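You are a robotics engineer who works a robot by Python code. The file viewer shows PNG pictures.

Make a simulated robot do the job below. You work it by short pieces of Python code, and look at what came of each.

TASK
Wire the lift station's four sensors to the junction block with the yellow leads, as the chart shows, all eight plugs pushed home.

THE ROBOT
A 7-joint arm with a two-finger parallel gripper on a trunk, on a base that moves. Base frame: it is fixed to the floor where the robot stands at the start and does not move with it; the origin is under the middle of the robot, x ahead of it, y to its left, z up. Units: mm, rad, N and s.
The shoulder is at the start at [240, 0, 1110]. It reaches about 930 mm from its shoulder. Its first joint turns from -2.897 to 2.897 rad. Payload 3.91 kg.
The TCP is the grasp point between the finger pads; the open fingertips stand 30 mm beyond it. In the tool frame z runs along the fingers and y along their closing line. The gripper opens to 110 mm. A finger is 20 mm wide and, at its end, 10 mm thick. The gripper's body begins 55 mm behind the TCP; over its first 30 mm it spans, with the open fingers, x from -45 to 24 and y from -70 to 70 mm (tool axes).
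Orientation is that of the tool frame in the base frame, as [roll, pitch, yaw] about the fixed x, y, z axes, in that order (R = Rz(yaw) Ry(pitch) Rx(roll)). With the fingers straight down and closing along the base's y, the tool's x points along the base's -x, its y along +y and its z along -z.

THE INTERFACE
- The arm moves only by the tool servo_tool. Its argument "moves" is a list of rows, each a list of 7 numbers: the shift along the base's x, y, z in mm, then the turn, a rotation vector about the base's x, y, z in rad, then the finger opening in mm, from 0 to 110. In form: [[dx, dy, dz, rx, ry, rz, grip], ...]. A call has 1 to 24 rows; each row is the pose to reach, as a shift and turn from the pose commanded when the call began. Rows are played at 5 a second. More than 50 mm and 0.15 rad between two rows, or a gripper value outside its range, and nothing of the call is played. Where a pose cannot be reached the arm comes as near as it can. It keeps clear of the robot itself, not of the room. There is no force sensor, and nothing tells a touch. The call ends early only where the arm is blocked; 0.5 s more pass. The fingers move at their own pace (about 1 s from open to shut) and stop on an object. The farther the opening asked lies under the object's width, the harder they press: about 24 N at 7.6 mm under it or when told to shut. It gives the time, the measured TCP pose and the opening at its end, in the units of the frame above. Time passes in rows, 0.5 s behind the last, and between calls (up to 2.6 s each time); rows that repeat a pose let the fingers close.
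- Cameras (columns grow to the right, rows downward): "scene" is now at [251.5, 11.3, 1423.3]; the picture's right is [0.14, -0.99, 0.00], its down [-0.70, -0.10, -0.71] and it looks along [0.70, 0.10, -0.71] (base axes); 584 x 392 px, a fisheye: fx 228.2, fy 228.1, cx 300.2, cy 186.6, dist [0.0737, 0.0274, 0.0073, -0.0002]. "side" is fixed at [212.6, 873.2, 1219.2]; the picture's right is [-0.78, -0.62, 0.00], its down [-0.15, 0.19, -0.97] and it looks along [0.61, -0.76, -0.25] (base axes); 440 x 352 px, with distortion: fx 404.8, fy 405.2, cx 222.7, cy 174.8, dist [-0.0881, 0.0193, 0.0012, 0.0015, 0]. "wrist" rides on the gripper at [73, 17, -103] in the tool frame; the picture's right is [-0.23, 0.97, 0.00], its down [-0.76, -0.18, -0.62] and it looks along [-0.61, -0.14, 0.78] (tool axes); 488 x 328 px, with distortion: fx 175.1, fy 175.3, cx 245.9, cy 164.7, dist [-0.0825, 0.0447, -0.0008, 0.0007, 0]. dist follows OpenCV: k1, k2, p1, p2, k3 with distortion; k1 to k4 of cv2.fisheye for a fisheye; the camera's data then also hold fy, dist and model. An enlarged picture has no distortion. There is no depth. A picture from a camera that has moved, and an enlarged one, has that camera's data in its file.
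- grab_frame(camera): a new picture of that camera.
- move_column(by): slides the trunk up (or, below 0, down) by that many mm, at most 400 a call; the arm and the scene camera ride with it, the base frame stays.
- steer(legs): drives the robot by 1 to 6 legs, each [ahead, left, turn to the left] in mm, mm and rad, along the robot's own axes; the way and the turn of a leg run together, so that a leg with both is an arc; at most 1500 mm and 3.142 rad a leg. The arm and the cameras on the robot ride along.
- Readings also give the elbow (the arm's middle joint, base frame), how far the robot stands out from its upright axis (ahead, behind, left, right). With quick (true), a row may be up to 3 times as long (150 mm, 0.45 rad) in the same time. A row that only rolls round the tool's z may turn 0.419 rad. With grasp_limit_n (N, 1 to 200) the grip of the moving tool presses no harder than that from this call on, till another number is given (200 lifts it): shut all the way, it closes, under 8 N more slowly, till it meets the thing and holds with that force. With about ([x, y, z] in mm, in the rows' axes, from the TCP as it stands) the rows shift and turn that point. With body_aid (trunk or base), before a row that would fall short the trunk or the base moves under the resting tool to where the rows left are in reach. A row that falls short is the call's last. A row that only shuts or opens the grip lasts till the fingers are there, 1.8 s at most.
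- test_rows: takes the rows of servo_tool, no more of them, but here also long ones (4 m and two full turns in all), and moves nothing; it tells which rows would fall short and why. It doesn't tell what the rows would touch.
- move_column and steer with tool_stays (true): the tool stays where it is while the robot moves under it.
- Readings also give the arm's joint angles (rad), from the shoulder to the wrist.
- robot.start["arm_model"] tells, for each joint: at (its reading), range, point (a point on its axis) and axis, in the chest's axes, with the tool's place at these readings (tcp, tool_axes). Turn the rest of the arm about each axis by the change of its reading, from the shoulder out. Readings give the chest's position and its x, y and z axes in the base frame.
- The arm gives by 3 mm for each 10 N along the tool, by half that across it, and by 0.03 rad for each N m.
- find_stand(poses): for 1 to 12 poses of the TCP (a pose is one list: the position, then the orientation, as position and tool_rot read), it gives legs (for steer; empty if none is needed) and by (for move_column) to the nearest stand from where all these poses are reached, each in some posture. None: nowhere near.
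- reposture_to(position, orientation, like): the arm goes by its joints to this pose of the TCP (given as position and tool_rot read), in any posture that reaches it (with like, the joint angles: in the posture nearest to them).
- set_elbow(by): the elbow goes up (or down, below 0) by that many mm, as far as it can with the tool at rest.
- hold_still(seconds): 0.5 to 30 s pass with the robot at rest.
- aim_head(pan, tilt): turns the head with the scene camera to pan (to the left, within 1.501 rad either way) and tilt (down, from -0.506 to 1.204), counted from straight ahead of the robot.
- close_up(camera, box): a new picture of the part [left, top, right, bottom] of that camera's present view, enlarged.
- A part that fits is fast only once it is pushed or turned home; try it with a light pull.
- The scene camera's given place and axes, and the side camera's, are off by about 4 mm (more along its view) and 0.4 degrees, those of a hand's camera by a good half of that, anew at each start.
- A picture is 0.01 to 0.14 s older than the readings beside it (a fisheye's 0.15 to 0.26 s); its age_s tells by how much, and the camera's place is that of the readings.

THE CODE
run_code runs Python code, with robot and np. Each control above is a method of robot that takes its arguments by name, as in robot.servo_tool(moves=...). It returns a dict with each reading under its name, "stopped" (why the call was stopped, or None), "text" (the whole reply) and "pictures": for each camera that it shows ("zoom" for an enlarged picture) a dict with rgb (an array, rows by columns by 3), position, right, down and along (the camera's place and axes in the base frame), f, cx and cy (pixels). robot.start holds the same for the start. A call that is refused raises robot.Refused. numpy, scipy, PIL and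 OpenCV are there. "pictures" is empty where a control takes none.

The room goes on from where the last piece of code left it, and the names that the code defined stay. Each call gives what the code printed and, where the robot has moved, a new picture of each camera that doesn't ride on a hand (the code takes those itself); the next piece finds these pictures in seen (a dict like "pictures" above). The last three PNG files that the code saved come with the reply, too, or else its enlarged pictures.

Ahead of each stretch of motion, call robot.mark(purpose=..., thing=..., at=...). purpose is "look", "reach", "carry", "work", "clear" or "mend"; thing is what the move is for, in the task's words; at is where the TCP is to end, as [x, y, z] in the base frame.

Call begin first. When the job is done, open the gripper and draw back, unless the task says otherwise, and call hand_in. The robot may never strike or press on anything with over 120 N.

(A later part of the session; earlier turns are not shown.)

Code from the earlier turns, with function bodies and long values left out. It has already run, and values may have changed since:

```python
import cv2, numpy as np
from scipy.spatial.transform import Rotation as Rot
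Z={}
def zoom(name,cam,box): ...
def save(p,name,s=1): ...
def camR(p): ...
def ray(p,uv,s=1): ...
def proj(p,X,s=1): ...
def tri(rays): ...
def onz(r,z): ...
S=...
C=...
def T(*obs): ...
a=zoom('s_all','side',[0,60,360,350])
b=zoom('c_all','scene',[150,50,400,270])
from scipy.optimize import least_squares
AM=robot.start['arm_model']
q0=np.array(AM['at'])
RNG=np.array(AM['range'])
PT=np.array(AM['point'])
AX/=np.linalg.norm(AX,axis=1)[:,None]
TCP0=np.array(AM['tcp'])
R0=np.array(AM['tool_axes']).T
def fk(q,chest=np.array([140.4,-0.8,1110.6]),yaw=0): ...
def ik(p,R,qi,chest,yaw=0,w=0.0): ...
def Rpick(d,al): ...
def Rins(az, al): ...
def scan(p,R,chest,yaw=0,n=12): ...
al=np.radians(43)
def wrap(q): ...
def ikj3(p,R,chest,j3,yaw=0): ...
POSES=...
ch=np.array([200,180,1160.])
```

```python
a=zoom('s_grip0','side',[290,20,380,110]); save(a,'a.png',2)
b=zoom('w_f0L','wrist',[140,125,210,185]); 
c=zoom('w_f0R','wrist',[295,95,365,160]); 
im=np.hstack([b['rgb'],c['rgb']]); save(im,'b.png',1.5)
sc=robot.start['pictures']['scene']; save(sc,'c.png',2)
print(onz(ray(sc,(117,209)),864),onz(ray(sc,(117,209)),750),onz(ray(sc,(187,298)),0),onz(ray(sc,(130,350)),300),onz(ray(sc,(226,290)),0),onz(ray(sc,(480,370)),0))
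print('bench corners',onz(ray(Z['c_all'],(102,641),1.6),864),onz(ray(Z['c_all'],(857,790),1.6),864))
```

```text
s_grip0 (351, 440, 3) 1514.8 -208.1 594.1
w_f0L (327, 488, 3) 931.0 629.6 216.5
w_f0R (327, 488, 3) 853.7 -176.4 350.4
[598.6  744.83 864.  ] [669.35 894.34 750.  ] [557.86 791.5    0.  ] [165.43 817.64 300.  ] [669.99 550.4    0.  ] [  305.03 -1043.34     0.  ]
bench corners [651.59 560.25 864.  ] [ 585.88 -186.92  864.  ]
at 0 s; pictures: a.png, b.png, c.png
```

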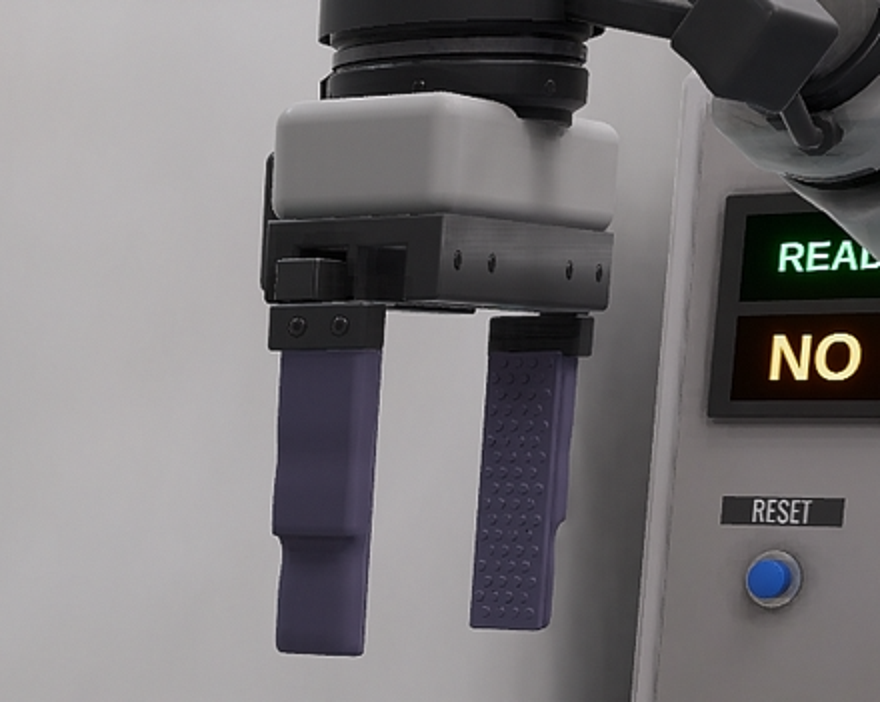

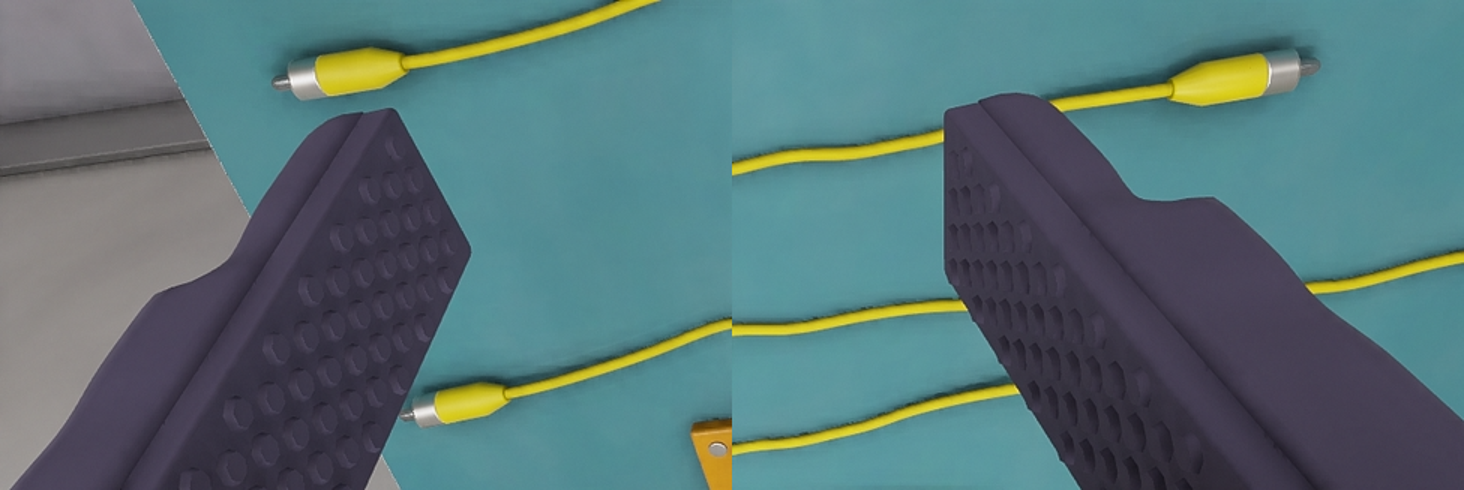

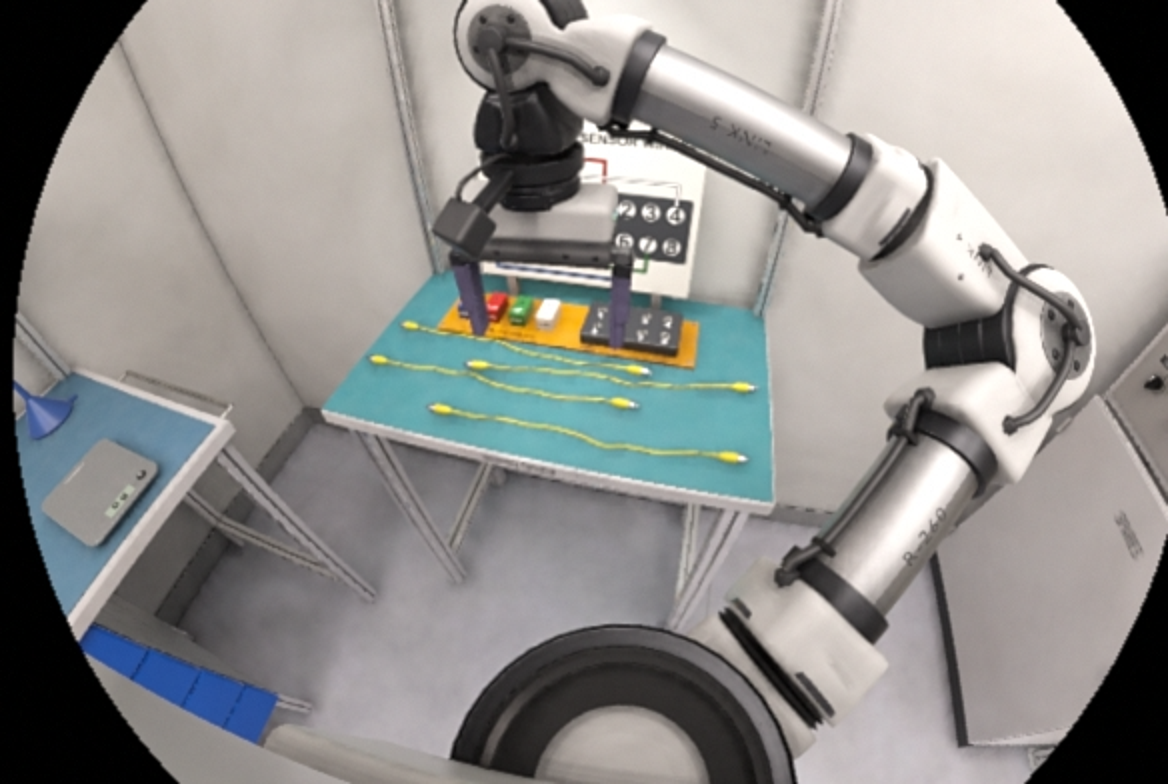

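```python
def pose_of(r): return np.array(r['position'],float),Rot.from_euler('xyz',r['tool_rot']).as_matrix()
P0,RT0=pose_of(robot.start)
def show(p,pts,s=1,col=(255,0,0),im=None):
    if im is None: im=cv2.resize(p['rgb'],None,fx=s,fy=s,interpolation=cv2.INTER_CUBIC)
    for u,v in np.atleast_2d(pts):
        if abs(u)<1e4 and abs(v)<1e4: cv2.circle(im,(int(round(u*16)),int(round(v*16))),32,col,-1,cv2.LINE_AA,4)
    return im
F=np.array([[sx*10,sy*54.9,30] for sy in(-1,1) for sx in(-1,1)])
for n,s in(('s_grip0',2),('w_f0L',1.5),('w_f0R',1.5),('c_blk',1.6),('c_sens',1.6)):
    print(n,proj(Z[n],P0+F@RT0.T,s).round().tolist())
a=zoom('w0_a','wrist',[160,120,260,185]); save(a,'a.png',2)
b=zoom('w0_b','wrist',[335,95,425,165]); save(b,'b.png',2)
c=zoom('s_D','side',[185,205,265,275]); save(c,'c.png',2)
```

```text
s_grip0 [[475.0, 635.0], [544.0, 638.0], [301.0, 658.0], [375.0, 662.0]]
w_f0L [[506.0, 259.0], [430.0, 114.0], [1465.0, 70.0], [1465.0, -108.0]]
w_f0R [[-666.0, 465.0], [-736.0, 332.0], [213.0, 292.0], [213.0, 129.0]]
c_blk [[271.0, 472.0], [257.0, 549.0], [-334.0, 417.0], [-369.0, 489.0]]
c_sens [[950.0, 527.0], [936.0, 602.0], [356.0, 473.0], [322.0, 544.0]]
w0_a (327, 488, 3) 837.2 420.0 223.2
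w0_b (327, 488, 3) 790.0 -378.9 325.1
s_D (351, 440, 3) 2013.6 208.7 -150.2
at 0 s; pictures: a.png, b.png, c.png
```

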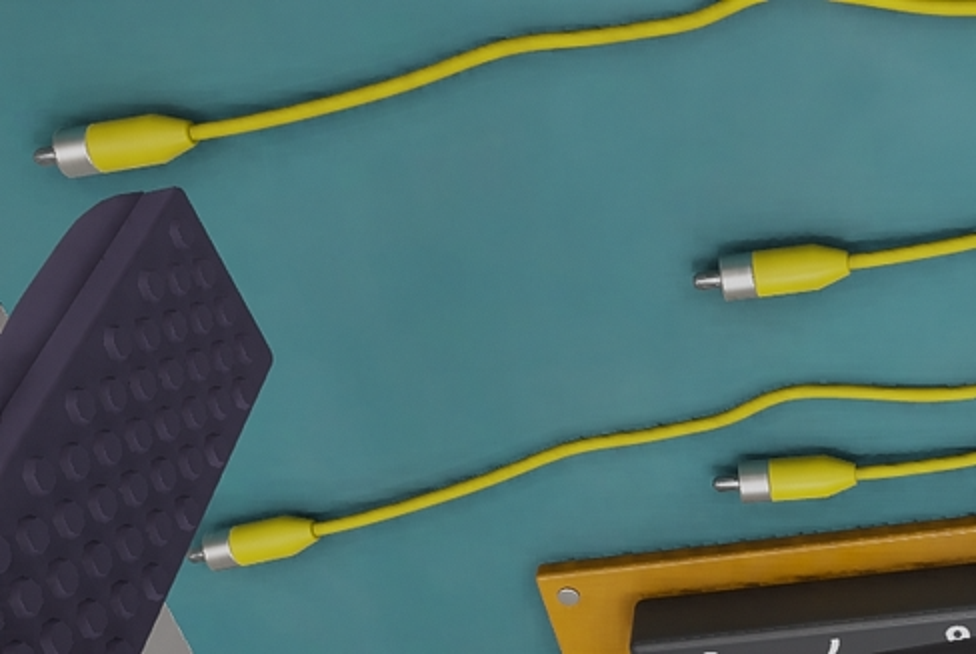

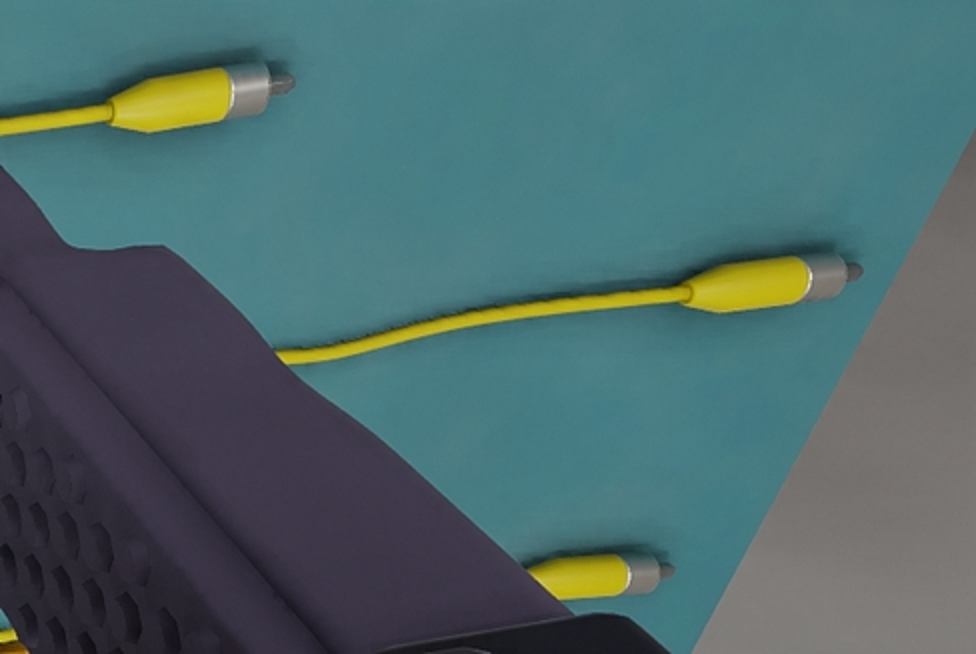

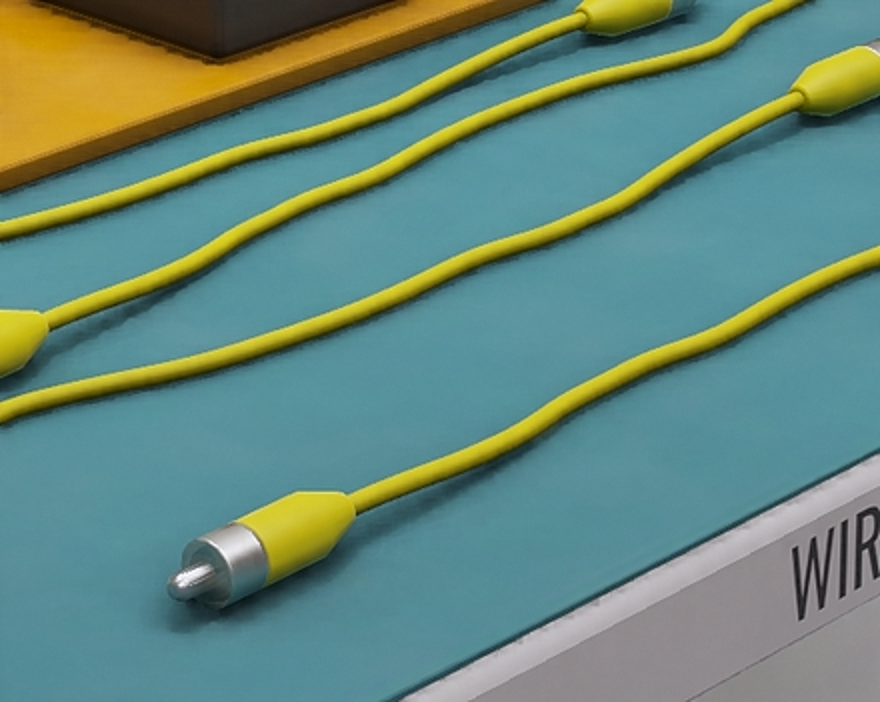

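```python
from scipy.ndimage import map_coordinates, gaussian_filter
for n,p in Z.items():
    p['cam']={'s':'side','c':'scene','w':'wrist'}[n[0]]; p['shot']=p['cam']+'0'
CAL={'side':np.zeros(6),'scene':np.zeros(6),'wrist':np.zeros(6)}
SHOT={}
def corr(p,cal=None,shot=None):
    cal=CAL if cal is None else cal; shot=SHOT if shot is None else shot
    R=camR(p); U,_,Vt=np.linalg.svd(R); R=U@Vt
    c=cal[p['cam']]+shot.get(p['shot'],0)
    return np.array(p['position'])+R.T@c[:3], Rot.from_rotvec(c[3:]/1000).as_matrix()@R
def cproj(p,X,s=1,oR=None):
    o,R=corr(p) if oR is None else oR
    c=(np.atleast_2d(X)-o)@R.T
    uv=np.c_[p['f']*c[:,0]/c[:,2]+p['cx'],p['f']*c[:,1]/c[:,2]+p['cy']]
    return (uv+0.5)*s-0.5
def cray(p,uv,s=1):
    if isinstance(p,str): p=Z[p]
    o,R=corr(p); u,v=(np.array(uv,float)+0.5)/s-0.5
    d=R.T@np.array([(u-p['cx'])/p['f'],(v-p['cy'])/p['f'],1]); return o,d/np.linalg.norm(d)
# plug: B = centre of the yellow/metal boundary, d = unit vector toward the pin
DIM=np.array([7.0,19.5,30.5,3.6])  # r, end of cylinder, end of cone (behind B), rear radius
def dvec(az,el): return np.array([np.cos(az)*np.cos(el),np.sin(az)*np.cos(el),np.sin(el)])
def plugpts(B,d,o,dim):
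    r,l1,l2,r2=dim
    v=o-B; e1=v-(v@d)*d; D=np.linalg.norm(e1); e1/=D; e2=np.cross(d,e1)
    P=[];Q=[]
    for sg in(-1,1):
        c=r/D; n=c*e1+sg*np.sqrt(1-c*c)*e2
        for t in np.linspace(0.15,0.8,6):
            P.append(B-d*l1*t+r*n); Q.append(B-d*l1*t+(r+1)*n)
        k=(r-r2)/(l2-l1); ra=r+k*((v@d)+l1); c=np.clip(ra/D,-.9,.9); n=c*e1+sg*np.sqrt(1-c*c)*e2
        for t in (0.3,0.5,0.7):
            a=B-d*(l1+(l2-l1)*t); rr=r+(r2-r)*t
            P.append(a+rr*n); Q.append(a+rr*n+n-k*d)
    for th in np.linspace(-0.9,0.9,7):
        a=B+r*(np.cos(th)*e1+np.sin(th)*e2); P.append(a); Q.append(a+d)
    return np.array(P),np.array(Q)
def yimg(p):
    if 'Y' not in p:
        a=p['rgb'].astype(float); p['Y']=gaussian_filter(a[...,0]-a[...,2],0.6)
    return p['Y']
def edges(p,B,d,rng=2.0):
    o,R=corr(p); P,Q=plugpts(B,d,o,DIM); u=cproj(p,P); Y=yimg(p); H,W=Y.shape
    sc=p['f']/((B-o)@R[2]); out=[]
    cen=cproj(p,B-d*12)[0]
    groups=[range(0,6),range(6,9),range(9,15),range(15,18),range(18,25)]
    uq=cproj(p,Q)
    for g in groups:
        g=list(g); tg=np.gradient(u[g],axis=0)
        for i,t in zip(g,tg):
            n=np.array([-t[1],t[0]]); n/=np.linalg.norm(n)+1e-9
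            if n@(uq[i]-u[i])<0: n=-n
            ts=np.arange(-rng*sc-4,rng*sc+4,0.25); pts=u[i]+ts[:,None]*n
            if pts.min()<1 or pts[:,0].max()>W-2 or pts[:,1].max()>H-2: continue
            y=map_coordinates(Y,[pts[:,1],pts[:,0]],order=1)
            g_=gaussian_filter(np.gradient(y),2); j=np.argmin(g_[10:-10])+10
            hi=y[j-10]; lo=y[min(j+10,len(y)-1)]
            if hi<40 or hi-lo<40 or lo>hi*0.5: continue
            w=np.clip(-g_[j-8:j+9],0,None); t0=(ts[j-8:j+9]*w).sum()/w.sum()
            out.append((i,*(u[i]+t0*n),*n))
    return np.array(out)
def plugres(p,E,B,d,dim,oR):
    P,_=plugpts(B,d,oR[0],dim); u=cproj(p,P[E[:,0].astype(int)],oR=oR)
    return ((u-E[:,1:3])*E[:,3:5]).sum(1)
def init_plug(n,tip,rear,s,z=871):
    a=onz(cray(n,tip,s),z); b=onz(cray(n,rear,s),z); d=(a-b)/np.linalg.norm(a-b)
    return np.r_[b+d*30.5,np.arctan2(d[1],d[0]),0]
PL={'AL':init_plug('c_L',(312,218),(428,240),1.6),'BL':init_plug('c_L',(682,437),(819,448),1.6),'CL':init_plug('c_L',(118,402),(245,422),1.6),'DL':init_plug('c_L',(471,663),(616,688),1.6),
'AR':init_plug('c_R',(276,237),(135,209),1.6),'BR':init_plug('c_R',(852,319),(701,304),1.6),'CR':init_plug('c_R',(211,408),(59,382),1.6),'DR':init_plug('c_R',(807,702),(633,675),1.6)}
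for k,v in PL.items(): print(k,v)
# clicked points: (picture, uv, scale, landmark, sigma in picture px)
OBS=[]
for k,(n,uv) in S.items(): OBS.append((n,uv,2,k,0.5))
for k,(n,uv) in C.items(): OBS.append((n,uv,1.6,k,0.5))
OBS+=[('c_sens',(896,380),1.6,'1',.5),('c_sens',(868,457),1.6,'5',.5),('c_L',(568,229),1.6,'scrL',.5),('s_plug',(620,53),2,'scrL',.5),('s_sens',(167,579),2,'scrL',.5),
('c_R',(470,178),1.6,'scrR',.5),('s_R',(160,261),2,'scrR',.5),('s_blk',(812,299),2,'scrR',.5),('w0_a',(568,596),2,'scrR',.5),('c_blk',(657,585),1.6,'scrR',.5)]
TMP=[('c_L',(428,240),1.6,'AL'),('s_plug',(414,181),2,'AL'),('c_L',(245,422),1.6,'CL'),('s_plug',(708,412),2,'CL'),('w0_b',(690,294),2,'CL'),
('c_L',(616,688),1.6,'DL'),('s_D',(352,503),2,'DL'),('w0_b',(112,112),2,'DL'),('c_L',(819,448),1.6,'BL'),('s_D',(46,322),2,'BL'),
('c_R',(135,209),1.6,'AR'),('s_R',(37,367),2,'AR'),('w0_a',(856,473),2,'AR'),('c_R',(59,382),1.6,'CR'),('s_R',(226,437),2,'CR'),('w0_a',(849,262),2,'CR'),
('c_R',(701,304),1.6,'BR'),('s_R',(397,240),2,'BR'),('w0_a',(314,528),2,'BR'),('c_R',(633,675),1.6,'DR'),('s_R',(757,347),2,'DR'),('w0_a',(191,132),2,'DR')]
OBS+=[(n,uv,s,k+'rear',1.0) for n,uv,s,k in TMP]
LM={}
for k in set(o[3] for o in OBS):
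    rs=[cray(o[0],o[1],o[2]) for o in OBS if o[3]==k]
    LM[k]=tri(rs)[0] if len(set(Z[o[0]]['cam'] for o in OBS if o[3]==k))>1 else onz(rs[0],904.5 if k=='VAC' else 897.6)
# fingertip corners: (picture, uv, scale, pose, opening, sx, sy)
FOBS=[('s_grip0',(470.5,628),2,-1,-1),('s_grip0',(543,630),2,1,-1),('s_grip0',(364,656),2,1,1),('w_f0L',(394,106),1.5,1,-1),('w_f0L',(472,252),1.5,-1,-1),('w_f0R',(212,107),1.5,1,1),('w_f0R',(212,271),1.5,-1,1),
('c_blk',(251,518),1.6,1,-1),('c_sens',(303,511),1.6,1,1),('c_sens',(333,440),1.6,-1,1)]
FOBS=[(n,uv,s,(P0,RT0,109.8),sx,sy) for n,uv,s,sx,sy in FOBS]
FG=np.array([10,0,30.]) # half width, extra half gap, tip
POBS=[] # (picture, plug name, edges)
def BA(verbose=True):
    global FG,DIM
    lk=sorted(LM); pk=sorted(set(o[1] for o in POBS)); sk=sorted(set(Z[o[0]]['shot'] for o in OBS+POBS+FOBS if Z[o[0]]['cam']!='side'))
    x0=np.concatenate([CAL['side'],CAL['scene'],CAL['wrist'],FG,DIM]+[LM[k] for k in lk]+[PL[k] for k in pk]+[SHOT.get(k,np.zeros(6)) for k in sk])
    def un(x):
        cal={'side':x[:6],'scene':x[6:12],'wrist':x[12:18]}; i=25
        lm={k:x[i+3*j:i+3*j+3] for j,k in enumerate(lk)}; i+=3*len(lk)
        pl={k:x[i+5*j:i+5*j+5] for j,k in enumerate(pk)}; i+=5*len(pk)
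        sh={k:x[i+6*j:i+6*j+6] for j,k in enumerate(sk)}
        return cal,x[18:21],x[21:25],lm,pl,sh
    names=set(o[0] for o in OBS+POBS+FOBS)
    def f(x,parts=False):
        cal,fg,dim,lm,pl,sh=un(x); cache={}; oR={}
        for n in names:
            s_=Z[n]['shot']
            if s_ not in cache: cache[s_]=corr(Z[n],cal,sh)
            oR[n]=cache[s_]
        r1=[(cproj(Z[n],lm[k],1,oR[n])[0]-((np.array(uv)+.5)/s-.5))/sg for n,uv,s,k,sg in OBS]
        r2=[(cproj(Z[n],P+R@np.array([sx*fg[0],sy*(g/2+fg[1]),fg[2]]),1,oR[n])[0]-((np.array(uv)+.5)/s-.5))/1.5 for n,uv,s,(P,R,g),sx,sy in FOBS]
        r3=[plugres(Z[n],E,pl[k][:3],dvec(*pl[k][3:]),dim,oR[n])/0.8 for n,k,E in POBS]
        pr=[cal['side']/[3,3,5,5,5,5],cal['scene']/[3,3,5,5,5,5],cal['wrist']/[1.7,1.7,2.8,3,3,3],(fg-[10,0,30])/[0.5,1,0.7],(dim-[7,19.5,30.5,3.6])/[2,3,0.01,2]]
        pr+=[v/[.4,.4,.4,.8,.8,.8] for v in sh.values()]
        pr+=[np.array([lm[k][2]-lm['1'][2] for k in '2345678'])/0.05,np.array([lm[k][2]-lm['UP'][2] for k in('VAC','PLATE','DOWN')])/0.05,np.array([lm['scrL'][2]-lm['scrR'][2]])/0.05]
        pr+=[(lm[a]+lm[c]-2*lm[b])/0.1 for a,b,c in(('VAC','PLATE','UP'),('PLATE','UP','DOWN'),'123','234','567','678')]
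        pr+=[np.array([lm[k][2]-lm['ALrear'][2] for k in lk if k.endswith('rear')])/0.4]
        if pk: pr+=[np.array([pl[k][2]-pl[pk[0]][2] for k in pk])/0.1,np.array([pl[k][4] for k in pk])/0.02]
        if parts: return r1,r2,r3
        return np.concatenate(r1+r2+r3+pr)
    s=least_squares(f,x0,loss='soft_l1',f_scale=2.0,x_scale='jac',max_nfev=25)
    cal,FG,DIM,lm,pl,sh=un(s.x); CAL.update(cal); LM.update(lm); PL.update(pl); SHOT.update(sh)
    cov=np.linalg.pinv(s.jac.T@s.jac); sd=un(np.sqrt(np.diag(cov)))
    if verbose:
        r1,r2,r3=f(s.x,True)
        for k in CAL: print(k,CAL[k],'+-',sd[0][k])
        print('FG',FG,'DIM',DIM,'rms',np.std(np.concatenate(r1)),np.std(np.concatenate(r2)),np.std(np.concatenate(r3)) if r3 else None)
        for o,r in zip(OBS+FOBS,r1+r2):
            if np.abs(r).max()>2.5: print('  out',o[0],o[1],r)
    return sd
sd=BA()
for k in sorted(LM): print(k,LM[k],sd[3][k])
```

```text
AL [884.16 496.46 871.     1.44   0.  ]
BL [791.18 316.95 871.     1.6    0.  ]
CL [779.51 516.39 871.     1.5    0.  ]
DL [682.77 345.53 871.     1.5    0.  ]
AR [815.44  15.04 871.    -1.71   0.  ]
BR [ 801.07 -169.5   871.     -1.57    0.  ]
CR [737.04  30.72 871.    -1.66   0.  ]
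DR [ 651.91 -140.77  871.     -1.62    0.  ]
side [-1.4   0.38 -1.03  1.29 -2.95 -1.78] +- [1.9  1.4  4.14 1.43 1.97 1.43]
scene [ 0.76  5.58  5.3  -2.49 -2.85  2.62] +- [1.02 1.03 2.23 2.06 2.31 1.58]
wrist [ 1.85  1.28  3.56 -1.89 -0.37 -2.25] +- [0.52 0.67 1.14 2.24 1.95 1.61]
FG [ 9.74  0.65 29.74] DIM [ 7.  19.5 30.5  3.6] rms 0.47934700302545674 0.7488429017871341 None
1 [942.03  99.91 894.57] [2.46 1.03 1.82]
2 [938.38  58.09 894.57] [2.44 1.08 1.82]
3 [934.74  16.28 894.57] [2.44 1.19 1.82]
4 [931.09 -25.54 894.58] [2.45 1.33 1.82]
5 [894.37 104.05 894.57] [2.18 0.95 1.82]
6 [890.64  62.18 894.57] [2.16 1.   1.82]
7 [886.93  20.33 894.57] [2.16 1.1  1.82]
8 [883.24 -21.51 894.58] [2.17 1.25 1.82]
ALrear [877.19 460.32 867.49] [2.27 2.   1.84]
ARrear [818.63  41.99 867.44] [1.87 1.01 1.87]
BLrear [789.47 281.4  867.7 ] [1.7  1.23 1.85]
BRrear [ 800.22 -141.27  867.59] [1.89 1.78 1.88]
CLrear [774.31 479.38 867.53] [1.69 2.02 1.85]
CRrear [738.99  57.93 867.33] [1.43 0.86 1.85]
DLrear [679.17 309.78 867.76] [1.16 1.22 1.81]
DOWN [934.71 201.14 900.84] [2.38 1.08 1.79]
DRrear [ 653.9  -112.66  867.34] [1.14 1.49 1.86]
PLATE [944.08 310.63 900.84] [2.46 1.39 1.79]
UP [939.39 255.89 900.84] [2.41 1.21 1.79]
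VAC [948.77 365.37 900.84] [2.54 1.62 1.79]
scrL [889.77 410.47 869.03] [2.26 1.76 1.9 ]
scrR [848.23 -67.73 869.03] [2.04 1.42 1.9 ]
at 0 s; pictures: none, as the robot has not moved
```

```python
for k in PL:
    d=dvec(*PL[k][3:]); PL[k][:3]=LM[k+'rear']+d*30.5
PP=[('c_L','AL'),('c_L','BL'),('c_L','CL'),('c_L','DL'),('c_R','AR'),('c_R','BR'),('c_R','CR'),('c_R','DR'),('s_plug','AL'),('s_plug','CL'),('s_D','DL'),('s_R','AR'),('s_R','BR'),('s_R','CR'),('s_R','DR'),('s_blk','AR'),
('w0_a','AR'),('w0_a','BR'),('w0_a','CR'),('w0_a','DR'),('w0_b','DL'),('w0_b','CL'),('c_blk','AR'),('c_blk','CR'),('c_sens','BL')]
def refresh(rng=2.0):
    global POBS
    POBS=[(n,k,edges(Z[n],PL[k][:3],dvec(*PL[k][3:]),rng)) for n,k in PP]
    POBS=[o for o in POBS if len(o[2])>5]
for it in range(3):
    refresh(2.5 if it==0 else 1.2); sd=BA(it==2)
for k in PL: print(k,PL[k],sd[4][k])
def drawplug(n,k,s=2,pl=None,im=None):
    p=Z[n]; v=PL[k] if pl is None else pl; P,_=plugpts(v[:3],dvec(*v[3:]),corr(p)[0],DIM)
    return show(p,cproj(p,P,s),s,im=im)
im=drawplug('s_plug','AL'); im=drawplug('s_plug','CL',im=im); save(im,'a.png')
im=None
for k in('AR','BR','CR','DR'): im=drawplug('w0_a',k,im=im)
save(im,'b.png')
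def along(n,uv,s,k):
    o,r=cray(n,uv,s); B=PL[k][:3]; d=dvec(*PL[k][3:]); t=np.linalg.lstsq(np.c_[d,-r],o-B,rcond=None)[0]; return t[0]
print('tip',along('c_R',(276,237),1.6,'AR'),along('c_R',(211,408),1.6,'CR'),along('w0_a',(694,281),2,'CR'),'face',along('c_R',(249,232),1.6,'AR'),along('c_R',(182,405),1.6,'CR'),along('w0_a',(722,279),2,'CR'))
```

```text
side [ 0.59 -0.21 -3.13  3.03 -0.45 -1.66] +- [1.69 1.21 4.2  0.73 1.63 0.77]
scene [ 1.12  4.68  6.23 -0.92 -2.3   3.34] +- [0.82 0.87 2.13 1.5  1.66 1.37]
wrist [ 1.64  1.44  3.21 -2.91 -1.5  -4.16] +- [0.46 0.64 1.06 1.7  1.44 1.47]
FG [ 9.75  0.76 29.81] DIM [ 6.73 17.61 30.5   2.47] rms 0.703365918813308 0.8518726027845273 0.3734963001255493
  out w0_b (690, 294) [-3.5  -1.28]
AL [882.53 490.   865.79   1.42  -0.01] [2.03 2.14 1.74 0.02 0.01]
BL [790.72 311.04 865.79   1.6   -0.  ] [1.52 1.23 1.74 0.02 0.02]
CL [778.23 508.99 865.78   1.48  -0.01] [1.53 2.18 1.74 0.01 0.01]
DL [682.22 338.93 865.75   1.51  -0.  ] [1.   1.29 1.73 0.01 0.01]
AR [815.95  14.06 865.79  -1.69  -0.02] [1.63 0.72 1.74 0.01 0.01]
BR [ 801.83 -169.08  865.81   -1.52   -0.03] [1.65 1.54 1.74 0.02 0.01]
CR [737.33  30.07 865.81  -1.65  -0.01] [1.22 0.59 1.74 0.01 0.01]
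DR [ 652.97 -140.59  865.78   -1.62   -0.01] [0.93 1.33 1.74 0.01 0.01]
tip 19.061338464506083 19.42754856852612 19.22380280999876 face 10.048007612228233 10.522689830771762 10.680334759786925
at 0 s; pictures: a.png, b.png
```

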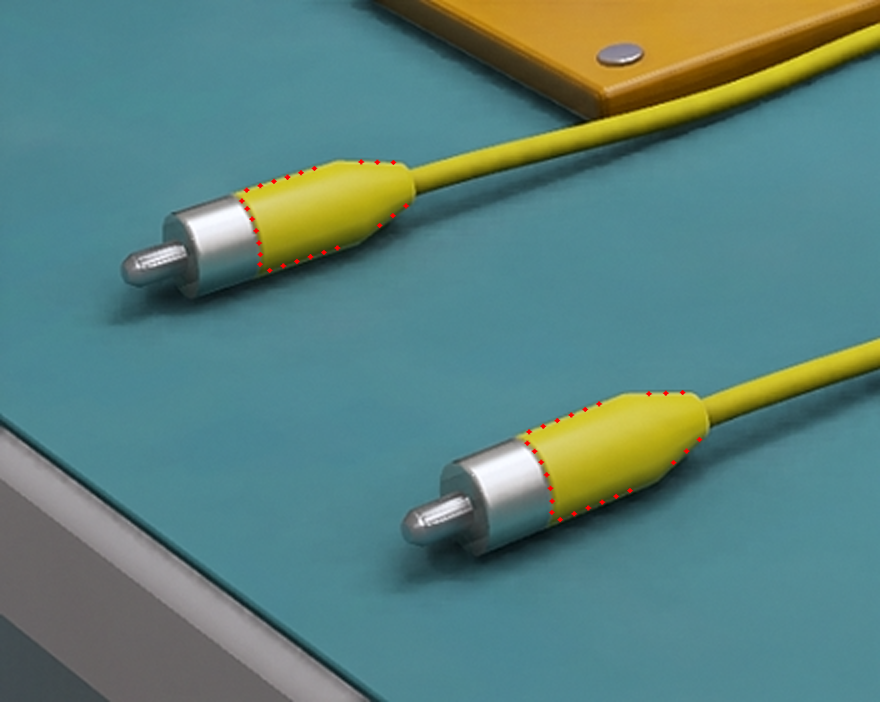

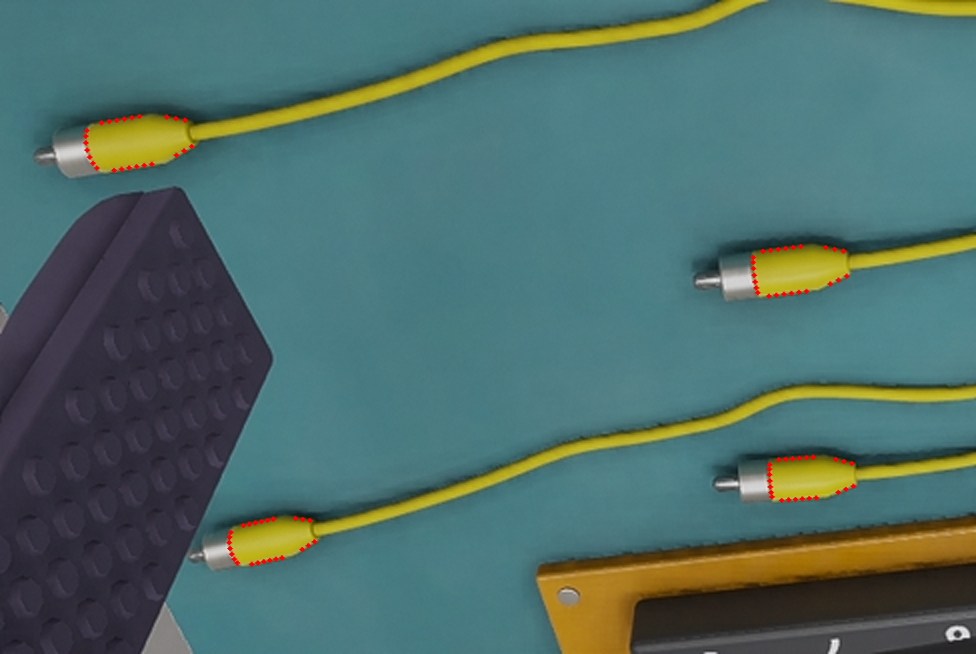

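```python
al=np.radians(40)
def grasp_pose(pl,hc=1.2,back=12.0,zt=None):
    B=np.array(pl[:3]); d=dvec(pl[3],0); R=Rpick(d,al)
    corner=B-d*back; corner[2]=(B[2]-7 if zt is None else zt)+hc
    return corner-R@np.array([-10,0,30.]),R
ch=np.array([200,170,1110.])
def insp(k,az,h=0):
    R=Rins(np.radians(az),al); G,RG=grasp_pose(PL['AR']); face=RG.T@(PL['AR'][:3]+dvec(PL['AR'][3],0)*10-G)
    return LM[k]+[0,0,h]-R@face,R
for nm,(p,R) in [(k,grasp_pose(PL[k])) for k in PL]+[(k,insp(k,45)) for k in '1674']+[(k+'/55',insp(k,55)) for k in '14']+[(k,insp(k,0)) for k in ('DOWN','VAC')]:
    s=nm
    for j3 in (-1.9,-2.25):
        q=ikj3(p,R,ch,j3); s+='  '+str(q)
    print(s)
G,RG=grasp_pose(PL['AR']); H1=G+np.array([0,20,110.])
qh=ikj3(H1,RG,ch,-2.1); print(qh,H1)
for t in np.linspace(0,1,11):
    P,R,pts=fk(q0+(qh-q0)*t,ch); print(round(t,1),P.round(),(P+R@[73,17,-103]).round(),pts[3].round())
```

```text
AL  [ 0.39  1.71 -1.9   1.44 -0.94  0.66 -0.69]  [ 0.25  1.95 -2.25  1.44 -0.28  0.5  -1.1 ]
BL  [ 0.88  1.77 -1.9   1.81 -0.79  0.76 -1.1 ]  [ 0.7   2.09 -2.25  1.81 -0.09  0.6  -1.62]
CL  [ 0.47  1.77 -1.9   1.8  -1.19  0.54 -0.37]  [ 0.28  2.08 -2.25  1.8  -0.28  0.28 -1.04]
DL  [ 1.01  1.83 -1.9   2.24 -1.14  0.52 -0.62]  [ 0.75  2.25 -2.25  2.24  0.18  0.26 -1.76]
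AR  [ 0.78  1.74 -1.9   1.66 -1.82  1.81  2.54]  [ 0.62  2.03 -2.25  1.66 -1.51  1.49  2.57]
BR  [ 1.15  1.75 -1.9   1.69 -2.05  1.57  2.12]  [ 0.98  2.04 -2.25  1.69 -1.77  1.26  2.23]
CR  [ 0.89  1.8  -1.9   1.98 -1.78  1.82  2.7 ]  [ 0.68  2.15 -2.25  1.98 -1.52  1.42  2.73]
DR  [ 1.42  1.82 -1.9   2.17 -2.03  1.67  2.41]  [ 1.18  2.22 -2.25  2.17 -1.8   1.24  2.56]
1  [ 1.11  1.76 -1.9   1.59 -0.74  0.49  2.32]  [ 0.96  2.03 -2.25  1.59  0.18  0.4   1.64]
6  [ 1.27  1.79 -1.9   1.72 -0.69  0.49  2.23]  [ 1.1   2.08 -2.25  1.72  0.28  0.42  1.48]
7  [ 1.32  1.77 -1.9   1.65 -0.61  0.57  2.1 ]  [ 1.15  2.05 -2.25  1.65  0.22  0.51  1.49]
4  [ 1.22  1.72 -1.9   1.37 -0.52  0.72  1.98]  [ 1.09  1.95 -2.25  1.37  0.1   0.66  1.58]
1/55  [ 1.07  1.74 -1.9   1.46 -0.55  0.67  2.01]  [ 0.93  1.98 -2.25  1.46  0.13  0.61  1.56]
4/55  [ 1.15  1.69 -1.9   1.21 -0.44  0.93  1.78]  [ 1.04  1.89 -2.25  1.21  0.05  0.89  1.5 ]
DOWN  [ 0.84  1.86 -1.9   1.96 -2.4   0.91 -1.57]  [ 0.64  2.2  -2.25  1.96 -2.43  0.66 -1.16]
VAC  [ 0.43  1.82 -1.9   1.77 -2.33  1.11 -1.47]  [ 0.25  2.11 -2.25  1.77 -2.2   0.85 -1.21]
[ 0.66  2.19 -2.1   1.66 -1.39  1.62  2.46] [818.86  57.51 999.4 ]
0.0 [ 607.  267. 1191.] [ 534.  284. 1294.] [ 535.  -60. 1260.]
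0.1 [ 634.  269. 1168.] [ 579.  323. 1270.] [ 540.  -52. 1265.]
0.2 [ 660.  267. 1144.] [ 637.  346. 1241.] [ 544.  -44. 1269.]
0.3 [ 685.  259. 1119.] [ 699.  348. 1209.] [ 548.  -37. 1274.]
0.4 [ 710.  246. 1094.] [ 758.  327. 1179.] [ 551.  -29. 1278.]
0.5 [ 733.  227. 1070.] [ 806.  288. 1155.] [ 553.  -22. 1282.]
0.6 [ 754.  203. 1048.] [ 836.  237. 1139.] [ 555.  -16. 1286.]
0.7 [ 774.  173. 1029.] [ 848.  183. 1132.] [ 557.   -9. 1291.]
0.8 [ 791.  139. 1014.] [ 842.  134. 1130.] [ 558.   -3. 1295.]
0.9 [ 806.  100. 1004.] [ 825.   96. 1130.] [ 559.    2. 1299.]
1.0 [819.  58. 999.] [ 803.   70. 1125.] [ 559.    8. 1304.]
at 0 s; pictures: none, as the robot has not moved
```

```python
def brief(r): print('t',r['t'],'stop',r['stopped'],'pos',r['position'],'rot',r['tool_rot'],'grip',r['grip_width'],'q',r['joint angles'],'chest',r['chest position'],'elbow',r['elbow'])
def eul(R): return Rot.from_matrix(R).as_euler('xyz').tolist()
H1=G+np.array([0,15,100.])
robot.mark(purpose='reach',thing='right plug of the rear yellow lead',at=G.round(1).tolist())
r=robot.steer(legs=[[60,170,0]]); brief(r)
r=robot.move_column(by=50); brief(r)
ch=np.array(r['chest position']); qh=ikj3(H1,RG,ch,-2.1); print(qh)
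r=robot.reposture_to(position=H1.tolist(),orientation=eul(RG),like=qh.tolist()); brief(r); print(r['text'])
CMD=[H1.copy(),RG.copy(),110.]; LAST=r
```

```text
t 1.8 stop None pos [607.7, 265.8, 1190.3] rot [3.141, 0.0, 3.14] grip 109.8 q [0.86, 1.941, -0.93, 2.063, -0.909, 1.897, -1.703] chest [199.6, 169.3, 1109.6] elbow [535.7, -64.3, 1260.8]
t 3.0 stop None pos [609.0, 265.1, 1241.0] rot [3.14, 0.0, 3.14] grip 109.8 q [0.862, 1.939, -0.932, 2.065, -0.911, 1.895, -1.703] chest [200.3, 168.4, 1161.4] elbow [536.8, -62.0, 1309.4]
[ 0.67  2.04 -2.1   1.67 -1.51  1.62  2.54]
t 8.4 stop None pos [819.2, 52.3, 989.8] rot [-3.138, -0.693, -1.696] grip 109.8 q [0.674, 2.042, -2.087, 1.674, -1.517, 1.623, 2.539] chest [199.5, 170.0, 1159.2] elbow [576.4, -14.9, 1308.8]
t: 8.4
position: [819.2, 52.3, 989.8]
tool_rot: [-3.138, -0.693, -1.696]
grip_width: 109.8
joint angles: [0.674, 2.042, -2.087, 1.674, -1.517, 1.623, 2.539]
elbow: [576.4, -14.9, 1308.8]
trunk travel left (down, up): [-675.0, 7.0]
robot x, y, heading: [61.8, 170.6, -0.005]
stands out: [835.0, 340.0, 340.0, 340.0]
chest position: [199.5, 170.0, 1159.2]
chest axes: [[1.0, -0.0017, 0.0], [0.0017, 1.0, 0.0], [0.0, 0.0, 1.0]]
head pan, tilt: [0.138, 0.784]
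at 8 s; pictures: scene, side
```

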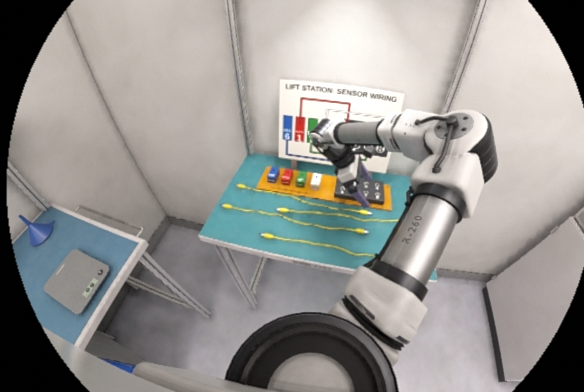

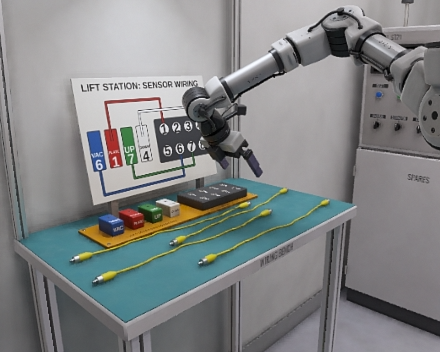

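```python
NS=[0]; SP={}
def newshot():
    NS[0]+=1; SP[NS[0]]=(*pose_of(LAST),LAST['grip_width'])
BASE={}
def base(cam):
    if (cam,NS[0]) not in BASE: BASE[(cam,NS[0])]=robot.grab_frame(camera=cam)['pictures'][cam]
    return BASE[(cam,NS[0])]
WH={'side':(440,352),'scene':(584,392),'wrist':(488,328)}
def zbox(name,cam,box):
    p=robot.close_up(camera=cam,box=[float(b) for b in box])['pictures']['zoom']; p['cam']=cam; p['shot']=cam+(str(NS[0]) if cam!='side' else '0'); p['n']=NS[0]; Z[name]=p; return p
def zat(name,cam,X,mag=5.5):
    b=dict(base(cam)); b['cam']=cam; b['shot']='none'; o,R=corr(b); b.update(position=o,right=R[0],down=R[1],along=R[2])
    u,v=proj(b,X); W,H=WH[cam]; w=W/mag/2; h=H/mag/2
    if cam=='scene': h=w=W/mag/2*0.8
    u=np.clip(u,w,W-w); v=np.clip(v,h,H-h)
    return zbox(name,cam,[round(u-w),round(v-h),round(u+w),round(v+h)])
newshot()
w=base('wrist'); P,R=SP[1][:2]; print('mount',R.T@(w['position']-P),'cmd',CMD[0],eul(CMD[1]))
save(w,'a.png',2)
a=zat('w1_a','wrist',PL['AR'][:3],5); b=zat('w1_b','wrist',(LM['3']+LM['7'])/2,3.5); c=zat('w1_c','wrist',PL['CR'][:3],5); d=zat('w1_d','wrist',PL['BR'][:3],5)
save(np.vstack([np.hstack([drawplug('w1_a','AR',1.5),show(b,cproj(b,np.array([LM[k] for k in '12345678']),1.5),1.5)]),np.hstack([drawplug('w1_c','CR',1.5),drawplug('w1_d','BR',1.5)])]),'b.png')
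e=zat('s1_f','side',P+R@[0,0,20],6); f_=zat('c1_f','scene',P+R@[0,0,20],6)
F=np.array([[sx*FG[0],sy*(54.9+FG[1]),FG[2]] for sy in(-1,1) for sx in(-1,1)])@R.T+P
i1=show(e,cproj(e,F,2),2); i2=show(f_,cproj(f_,F,1.2),1.2)
def hcat(*ims):
    H=max(i.shape[0] for i in ims); return np.hstack([np.pad(i,((0,H-i.shape[0]),(0,0),(0,0))) for i in ims])
save(hcat(i1,i2),'c.png'); print(cproj(e,F,2),cproj(f_,F,1.2))
```

```text
mount [  71.7    16.4  -103.13] cmd [818.86  52.51 989.4 ] [-3.141592653589793, -0.6981317007977318, -1.6944158962137044]
[[259.86 369.5 ]
 [306.18 306.26]
 [627.32 458.27]
 [674.6  389.7 ]] [[328.21 271.66]
 [374.81 255.15]
 [311.25 482.65]
 [363.04 467.94]]
at 8 s; pictures: a.png, b.png, c.png
```

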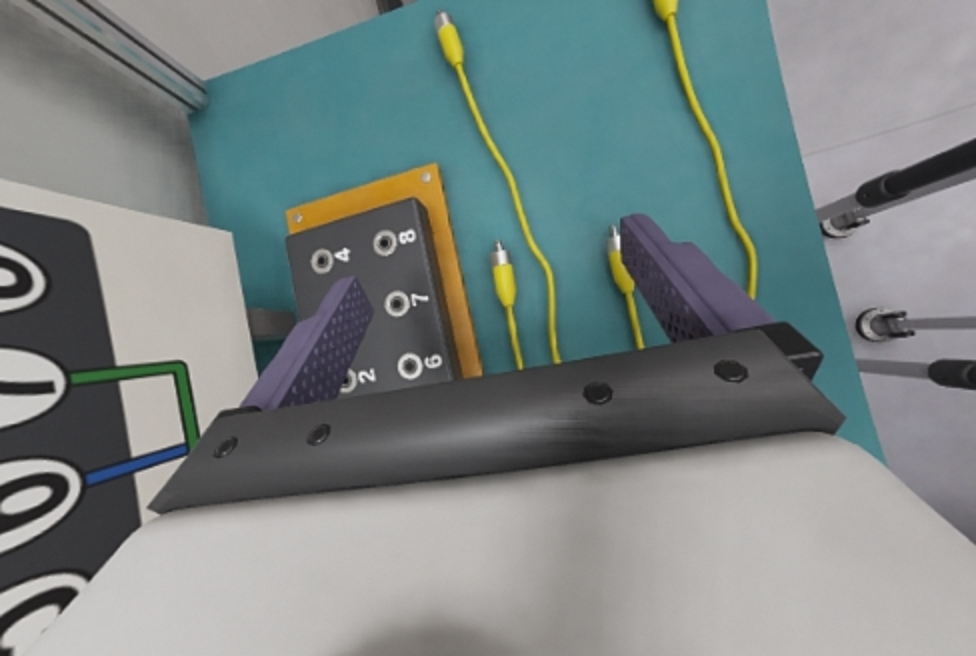

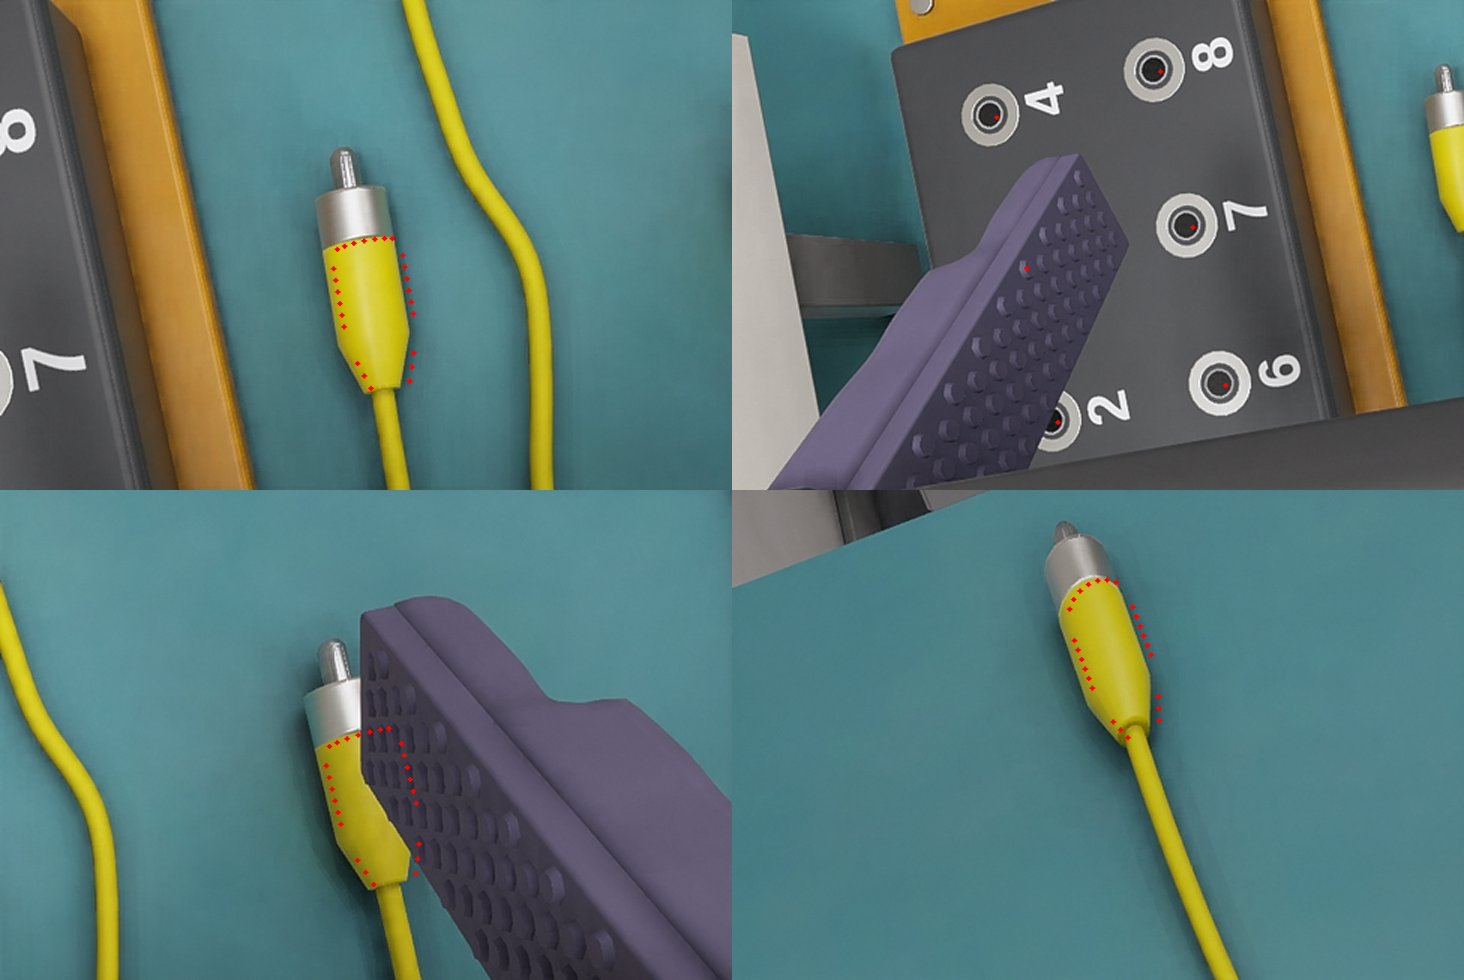

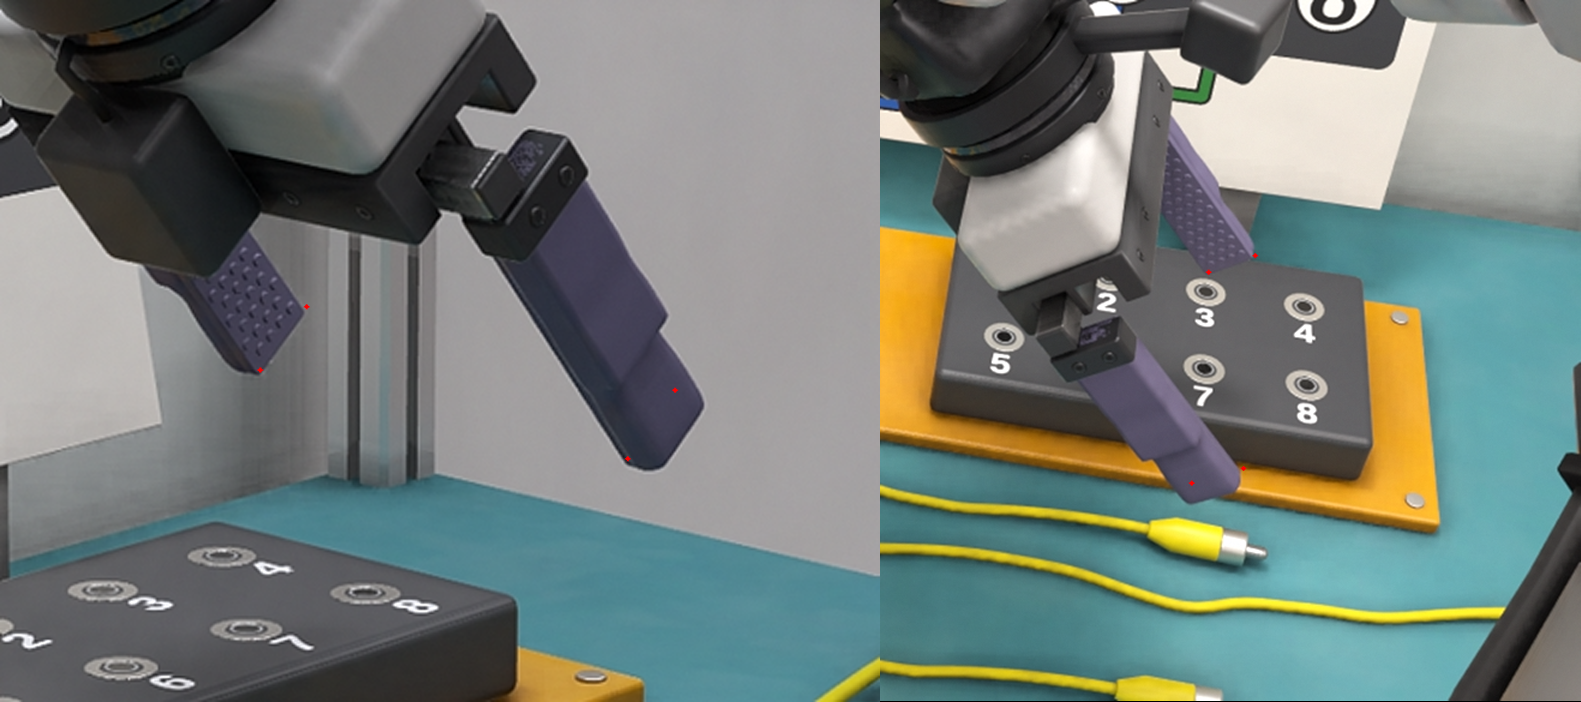

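```python
def rect(p,X,half=12,res=0.1):
    t=np.arange(-half,half+1e-6,res); gx,gy=np.meshgrid(t,t,indexing='ij')
    pts=np.c_[X[0]-gx.ravel(),X[1]-gy.ravel(),np.full(gx.size,X[2])]
    uv=cproj(p,pts).astype(np.float32).reshape(*gx.shape,2)
    return cv2.remap(p['rgb'],uv[...,0],uv[...,1],cv2.INTER_CUBIC)
def sock(p,k,X=None):
    X=np.array(LM[k] if X is None else X); g=gaussian_filter(p['rgb'].astype(float).mean(2),0.7)
    r0,r1=(5.0,9.2) if k.isdigit() else (2.2,5.5)
    rr,th=np.meshgrid(np.linspace(r0,r1,16),np.linspace(0,2*np.pi,48,endpoint=False))
    off=np.c_[(rr*np.cos(th)).ravel(),(rr*np.sin(th)).ravel(),0*rr.ravel()]; oR=corr(p)
    def val(c):
        uv=cproj(p,X+[c[0],c[1],0]+off,oR=oR); return map_coordinates(g,[uv[:,1],uv[:,0]],order=1,mode='nearest').reshape(48,16)
    def cost(c):
        v=val(c); m=v.mean(0); return np.abs(v-m).mean()/(m.std()+1)
    cs=[(cost((a,b)),a,b) for a in np.arange(-3,3.1,.5) for b in np.arange(-3,3.1,.5)]
    c=np.array(min(cs)[1:])
    s=least_squares(lambda c:(lambda v:(v[:24]-v[24:]).ravel())(val(c)),c,loss='soft_l1',f_scale=8,diff_step=None,x_scale=0.1)
    Xn=X+[*s.x,0]; return cproj(p,Xn)[0],Xn,cost(s.x)
def addsock(n,keys,sg=0.4):
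    global OBS
    tiles=[]
    for k in keys:
        uv,Xn,c=sock(Z[n],k); print(n,k,(Xn-LM[k])[:2],round(c,2))
        OBS=[o for o in OBS if not(o[0]==n and o[3]==k)]+[(n,tuple(uv),1,k,sg)]
        t=rect(Z[n],Xn,12,0.2).copy(); cv2.circle(t,(60,60),1,(255,0,0),-1); tiles.append(t)
    return tiles
zat('c1_s','scene',(LM['PLATE']+LM['UP'])/2,6); zat('c1_L','scene',[790,400,866],4.5)
tl=[]
tl+=addsock('w1_b','4678'); tl+=addsock('s_blk','12345678'); tl+=addsock('c_blk','134578'); tl+=addsock('c1_f','34578')
SN=['VAC','PLATE','UP','DOWN']
tl+=addsock('s_sens',SN); tl+=addsock('c_sens',SN[1:]+['1','5']); tl+=addsock('c1_s',SN)
while len(tl)%9: tl.append(tl[0]*0)
save(np.vstack([np.hstack(tl[i:i+9]) for i in range(0,len(tl),9)]),'a.png',1.3)
save(Z['c1_s'],'b.png',1.5)
```

```text
w1_b 4 [ 1.53 -1.2 ] 0.13
w1_b 6 [ 1.37 -0.96] 0.09
w1_b 7 [ 1.43 -0.97] 0.07
w1_b 8 [ 1.47 -0.99] 0.11
s_blk 1 [-0.47  0.24] 0.61
s_blk 2 [-0.38  0.17] 0.45
s_blk 3 [-0.4  0.2] 0.48
s_blk 4 [-0.4   0.18] 0.5
s_blk 5 [-0.63  0.32] 0.48
s_blk 6 [-0.3   0.18] 0.42
s_blk 7 [-0.44  0.35] 0.53
s_blk 8 [-0.48  0.49] 0.53
c_blk 1 [-0.44 -0.1 ] 0.21
c_blk 3 [-0.44 -0.03] 0.17
c_blk 4 [-0.44  0.03] 0.15
c_blk 5 [-0.45 -0.07] 0.19
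c_blk 7 [-0.33  0.09] 0.17
c_blk 8 [-0.26  0.12] 0.15
c1_f 3 [-0.59  0.08] 0.14
c1_f 4 [-0.61  0.14] 0.15
c1_f 5 [-0.64 -0.04] 0.16
c1_f 7 [-0.43  0.14] 0.17
c1_f 8 [-0.45  0.27] 0.16
s_sens VAC [-0.1   0.17] 0.29
s_sens PLATE [-0.09  0.14] 0.41
s_sens UP [-0.1   0.03] 0.39
s_sens DOWN [-0.05 -0.06] 0.13
c_sens PLATE [-0.03 -0.15] 0.23
c_sens UP [-0.06 -0.16] 0.2
c_sens DOWN [-0.11 -0.19] 0.07
c_sens 1 [-0.43  0.1 ] 0.24
c_sens 5 [-0.47  0.12] 0.19
c1_s VAC [-0.47 -0.32] 0.14
c1_s PLATE [-0.47 -0.38] 0.14
c1_s UP [-0.5  -0.35] 0.13
c1_s DOWN [-0.47 -0.34] 0.05
at 8 s; pictures: a.png, b.png
```

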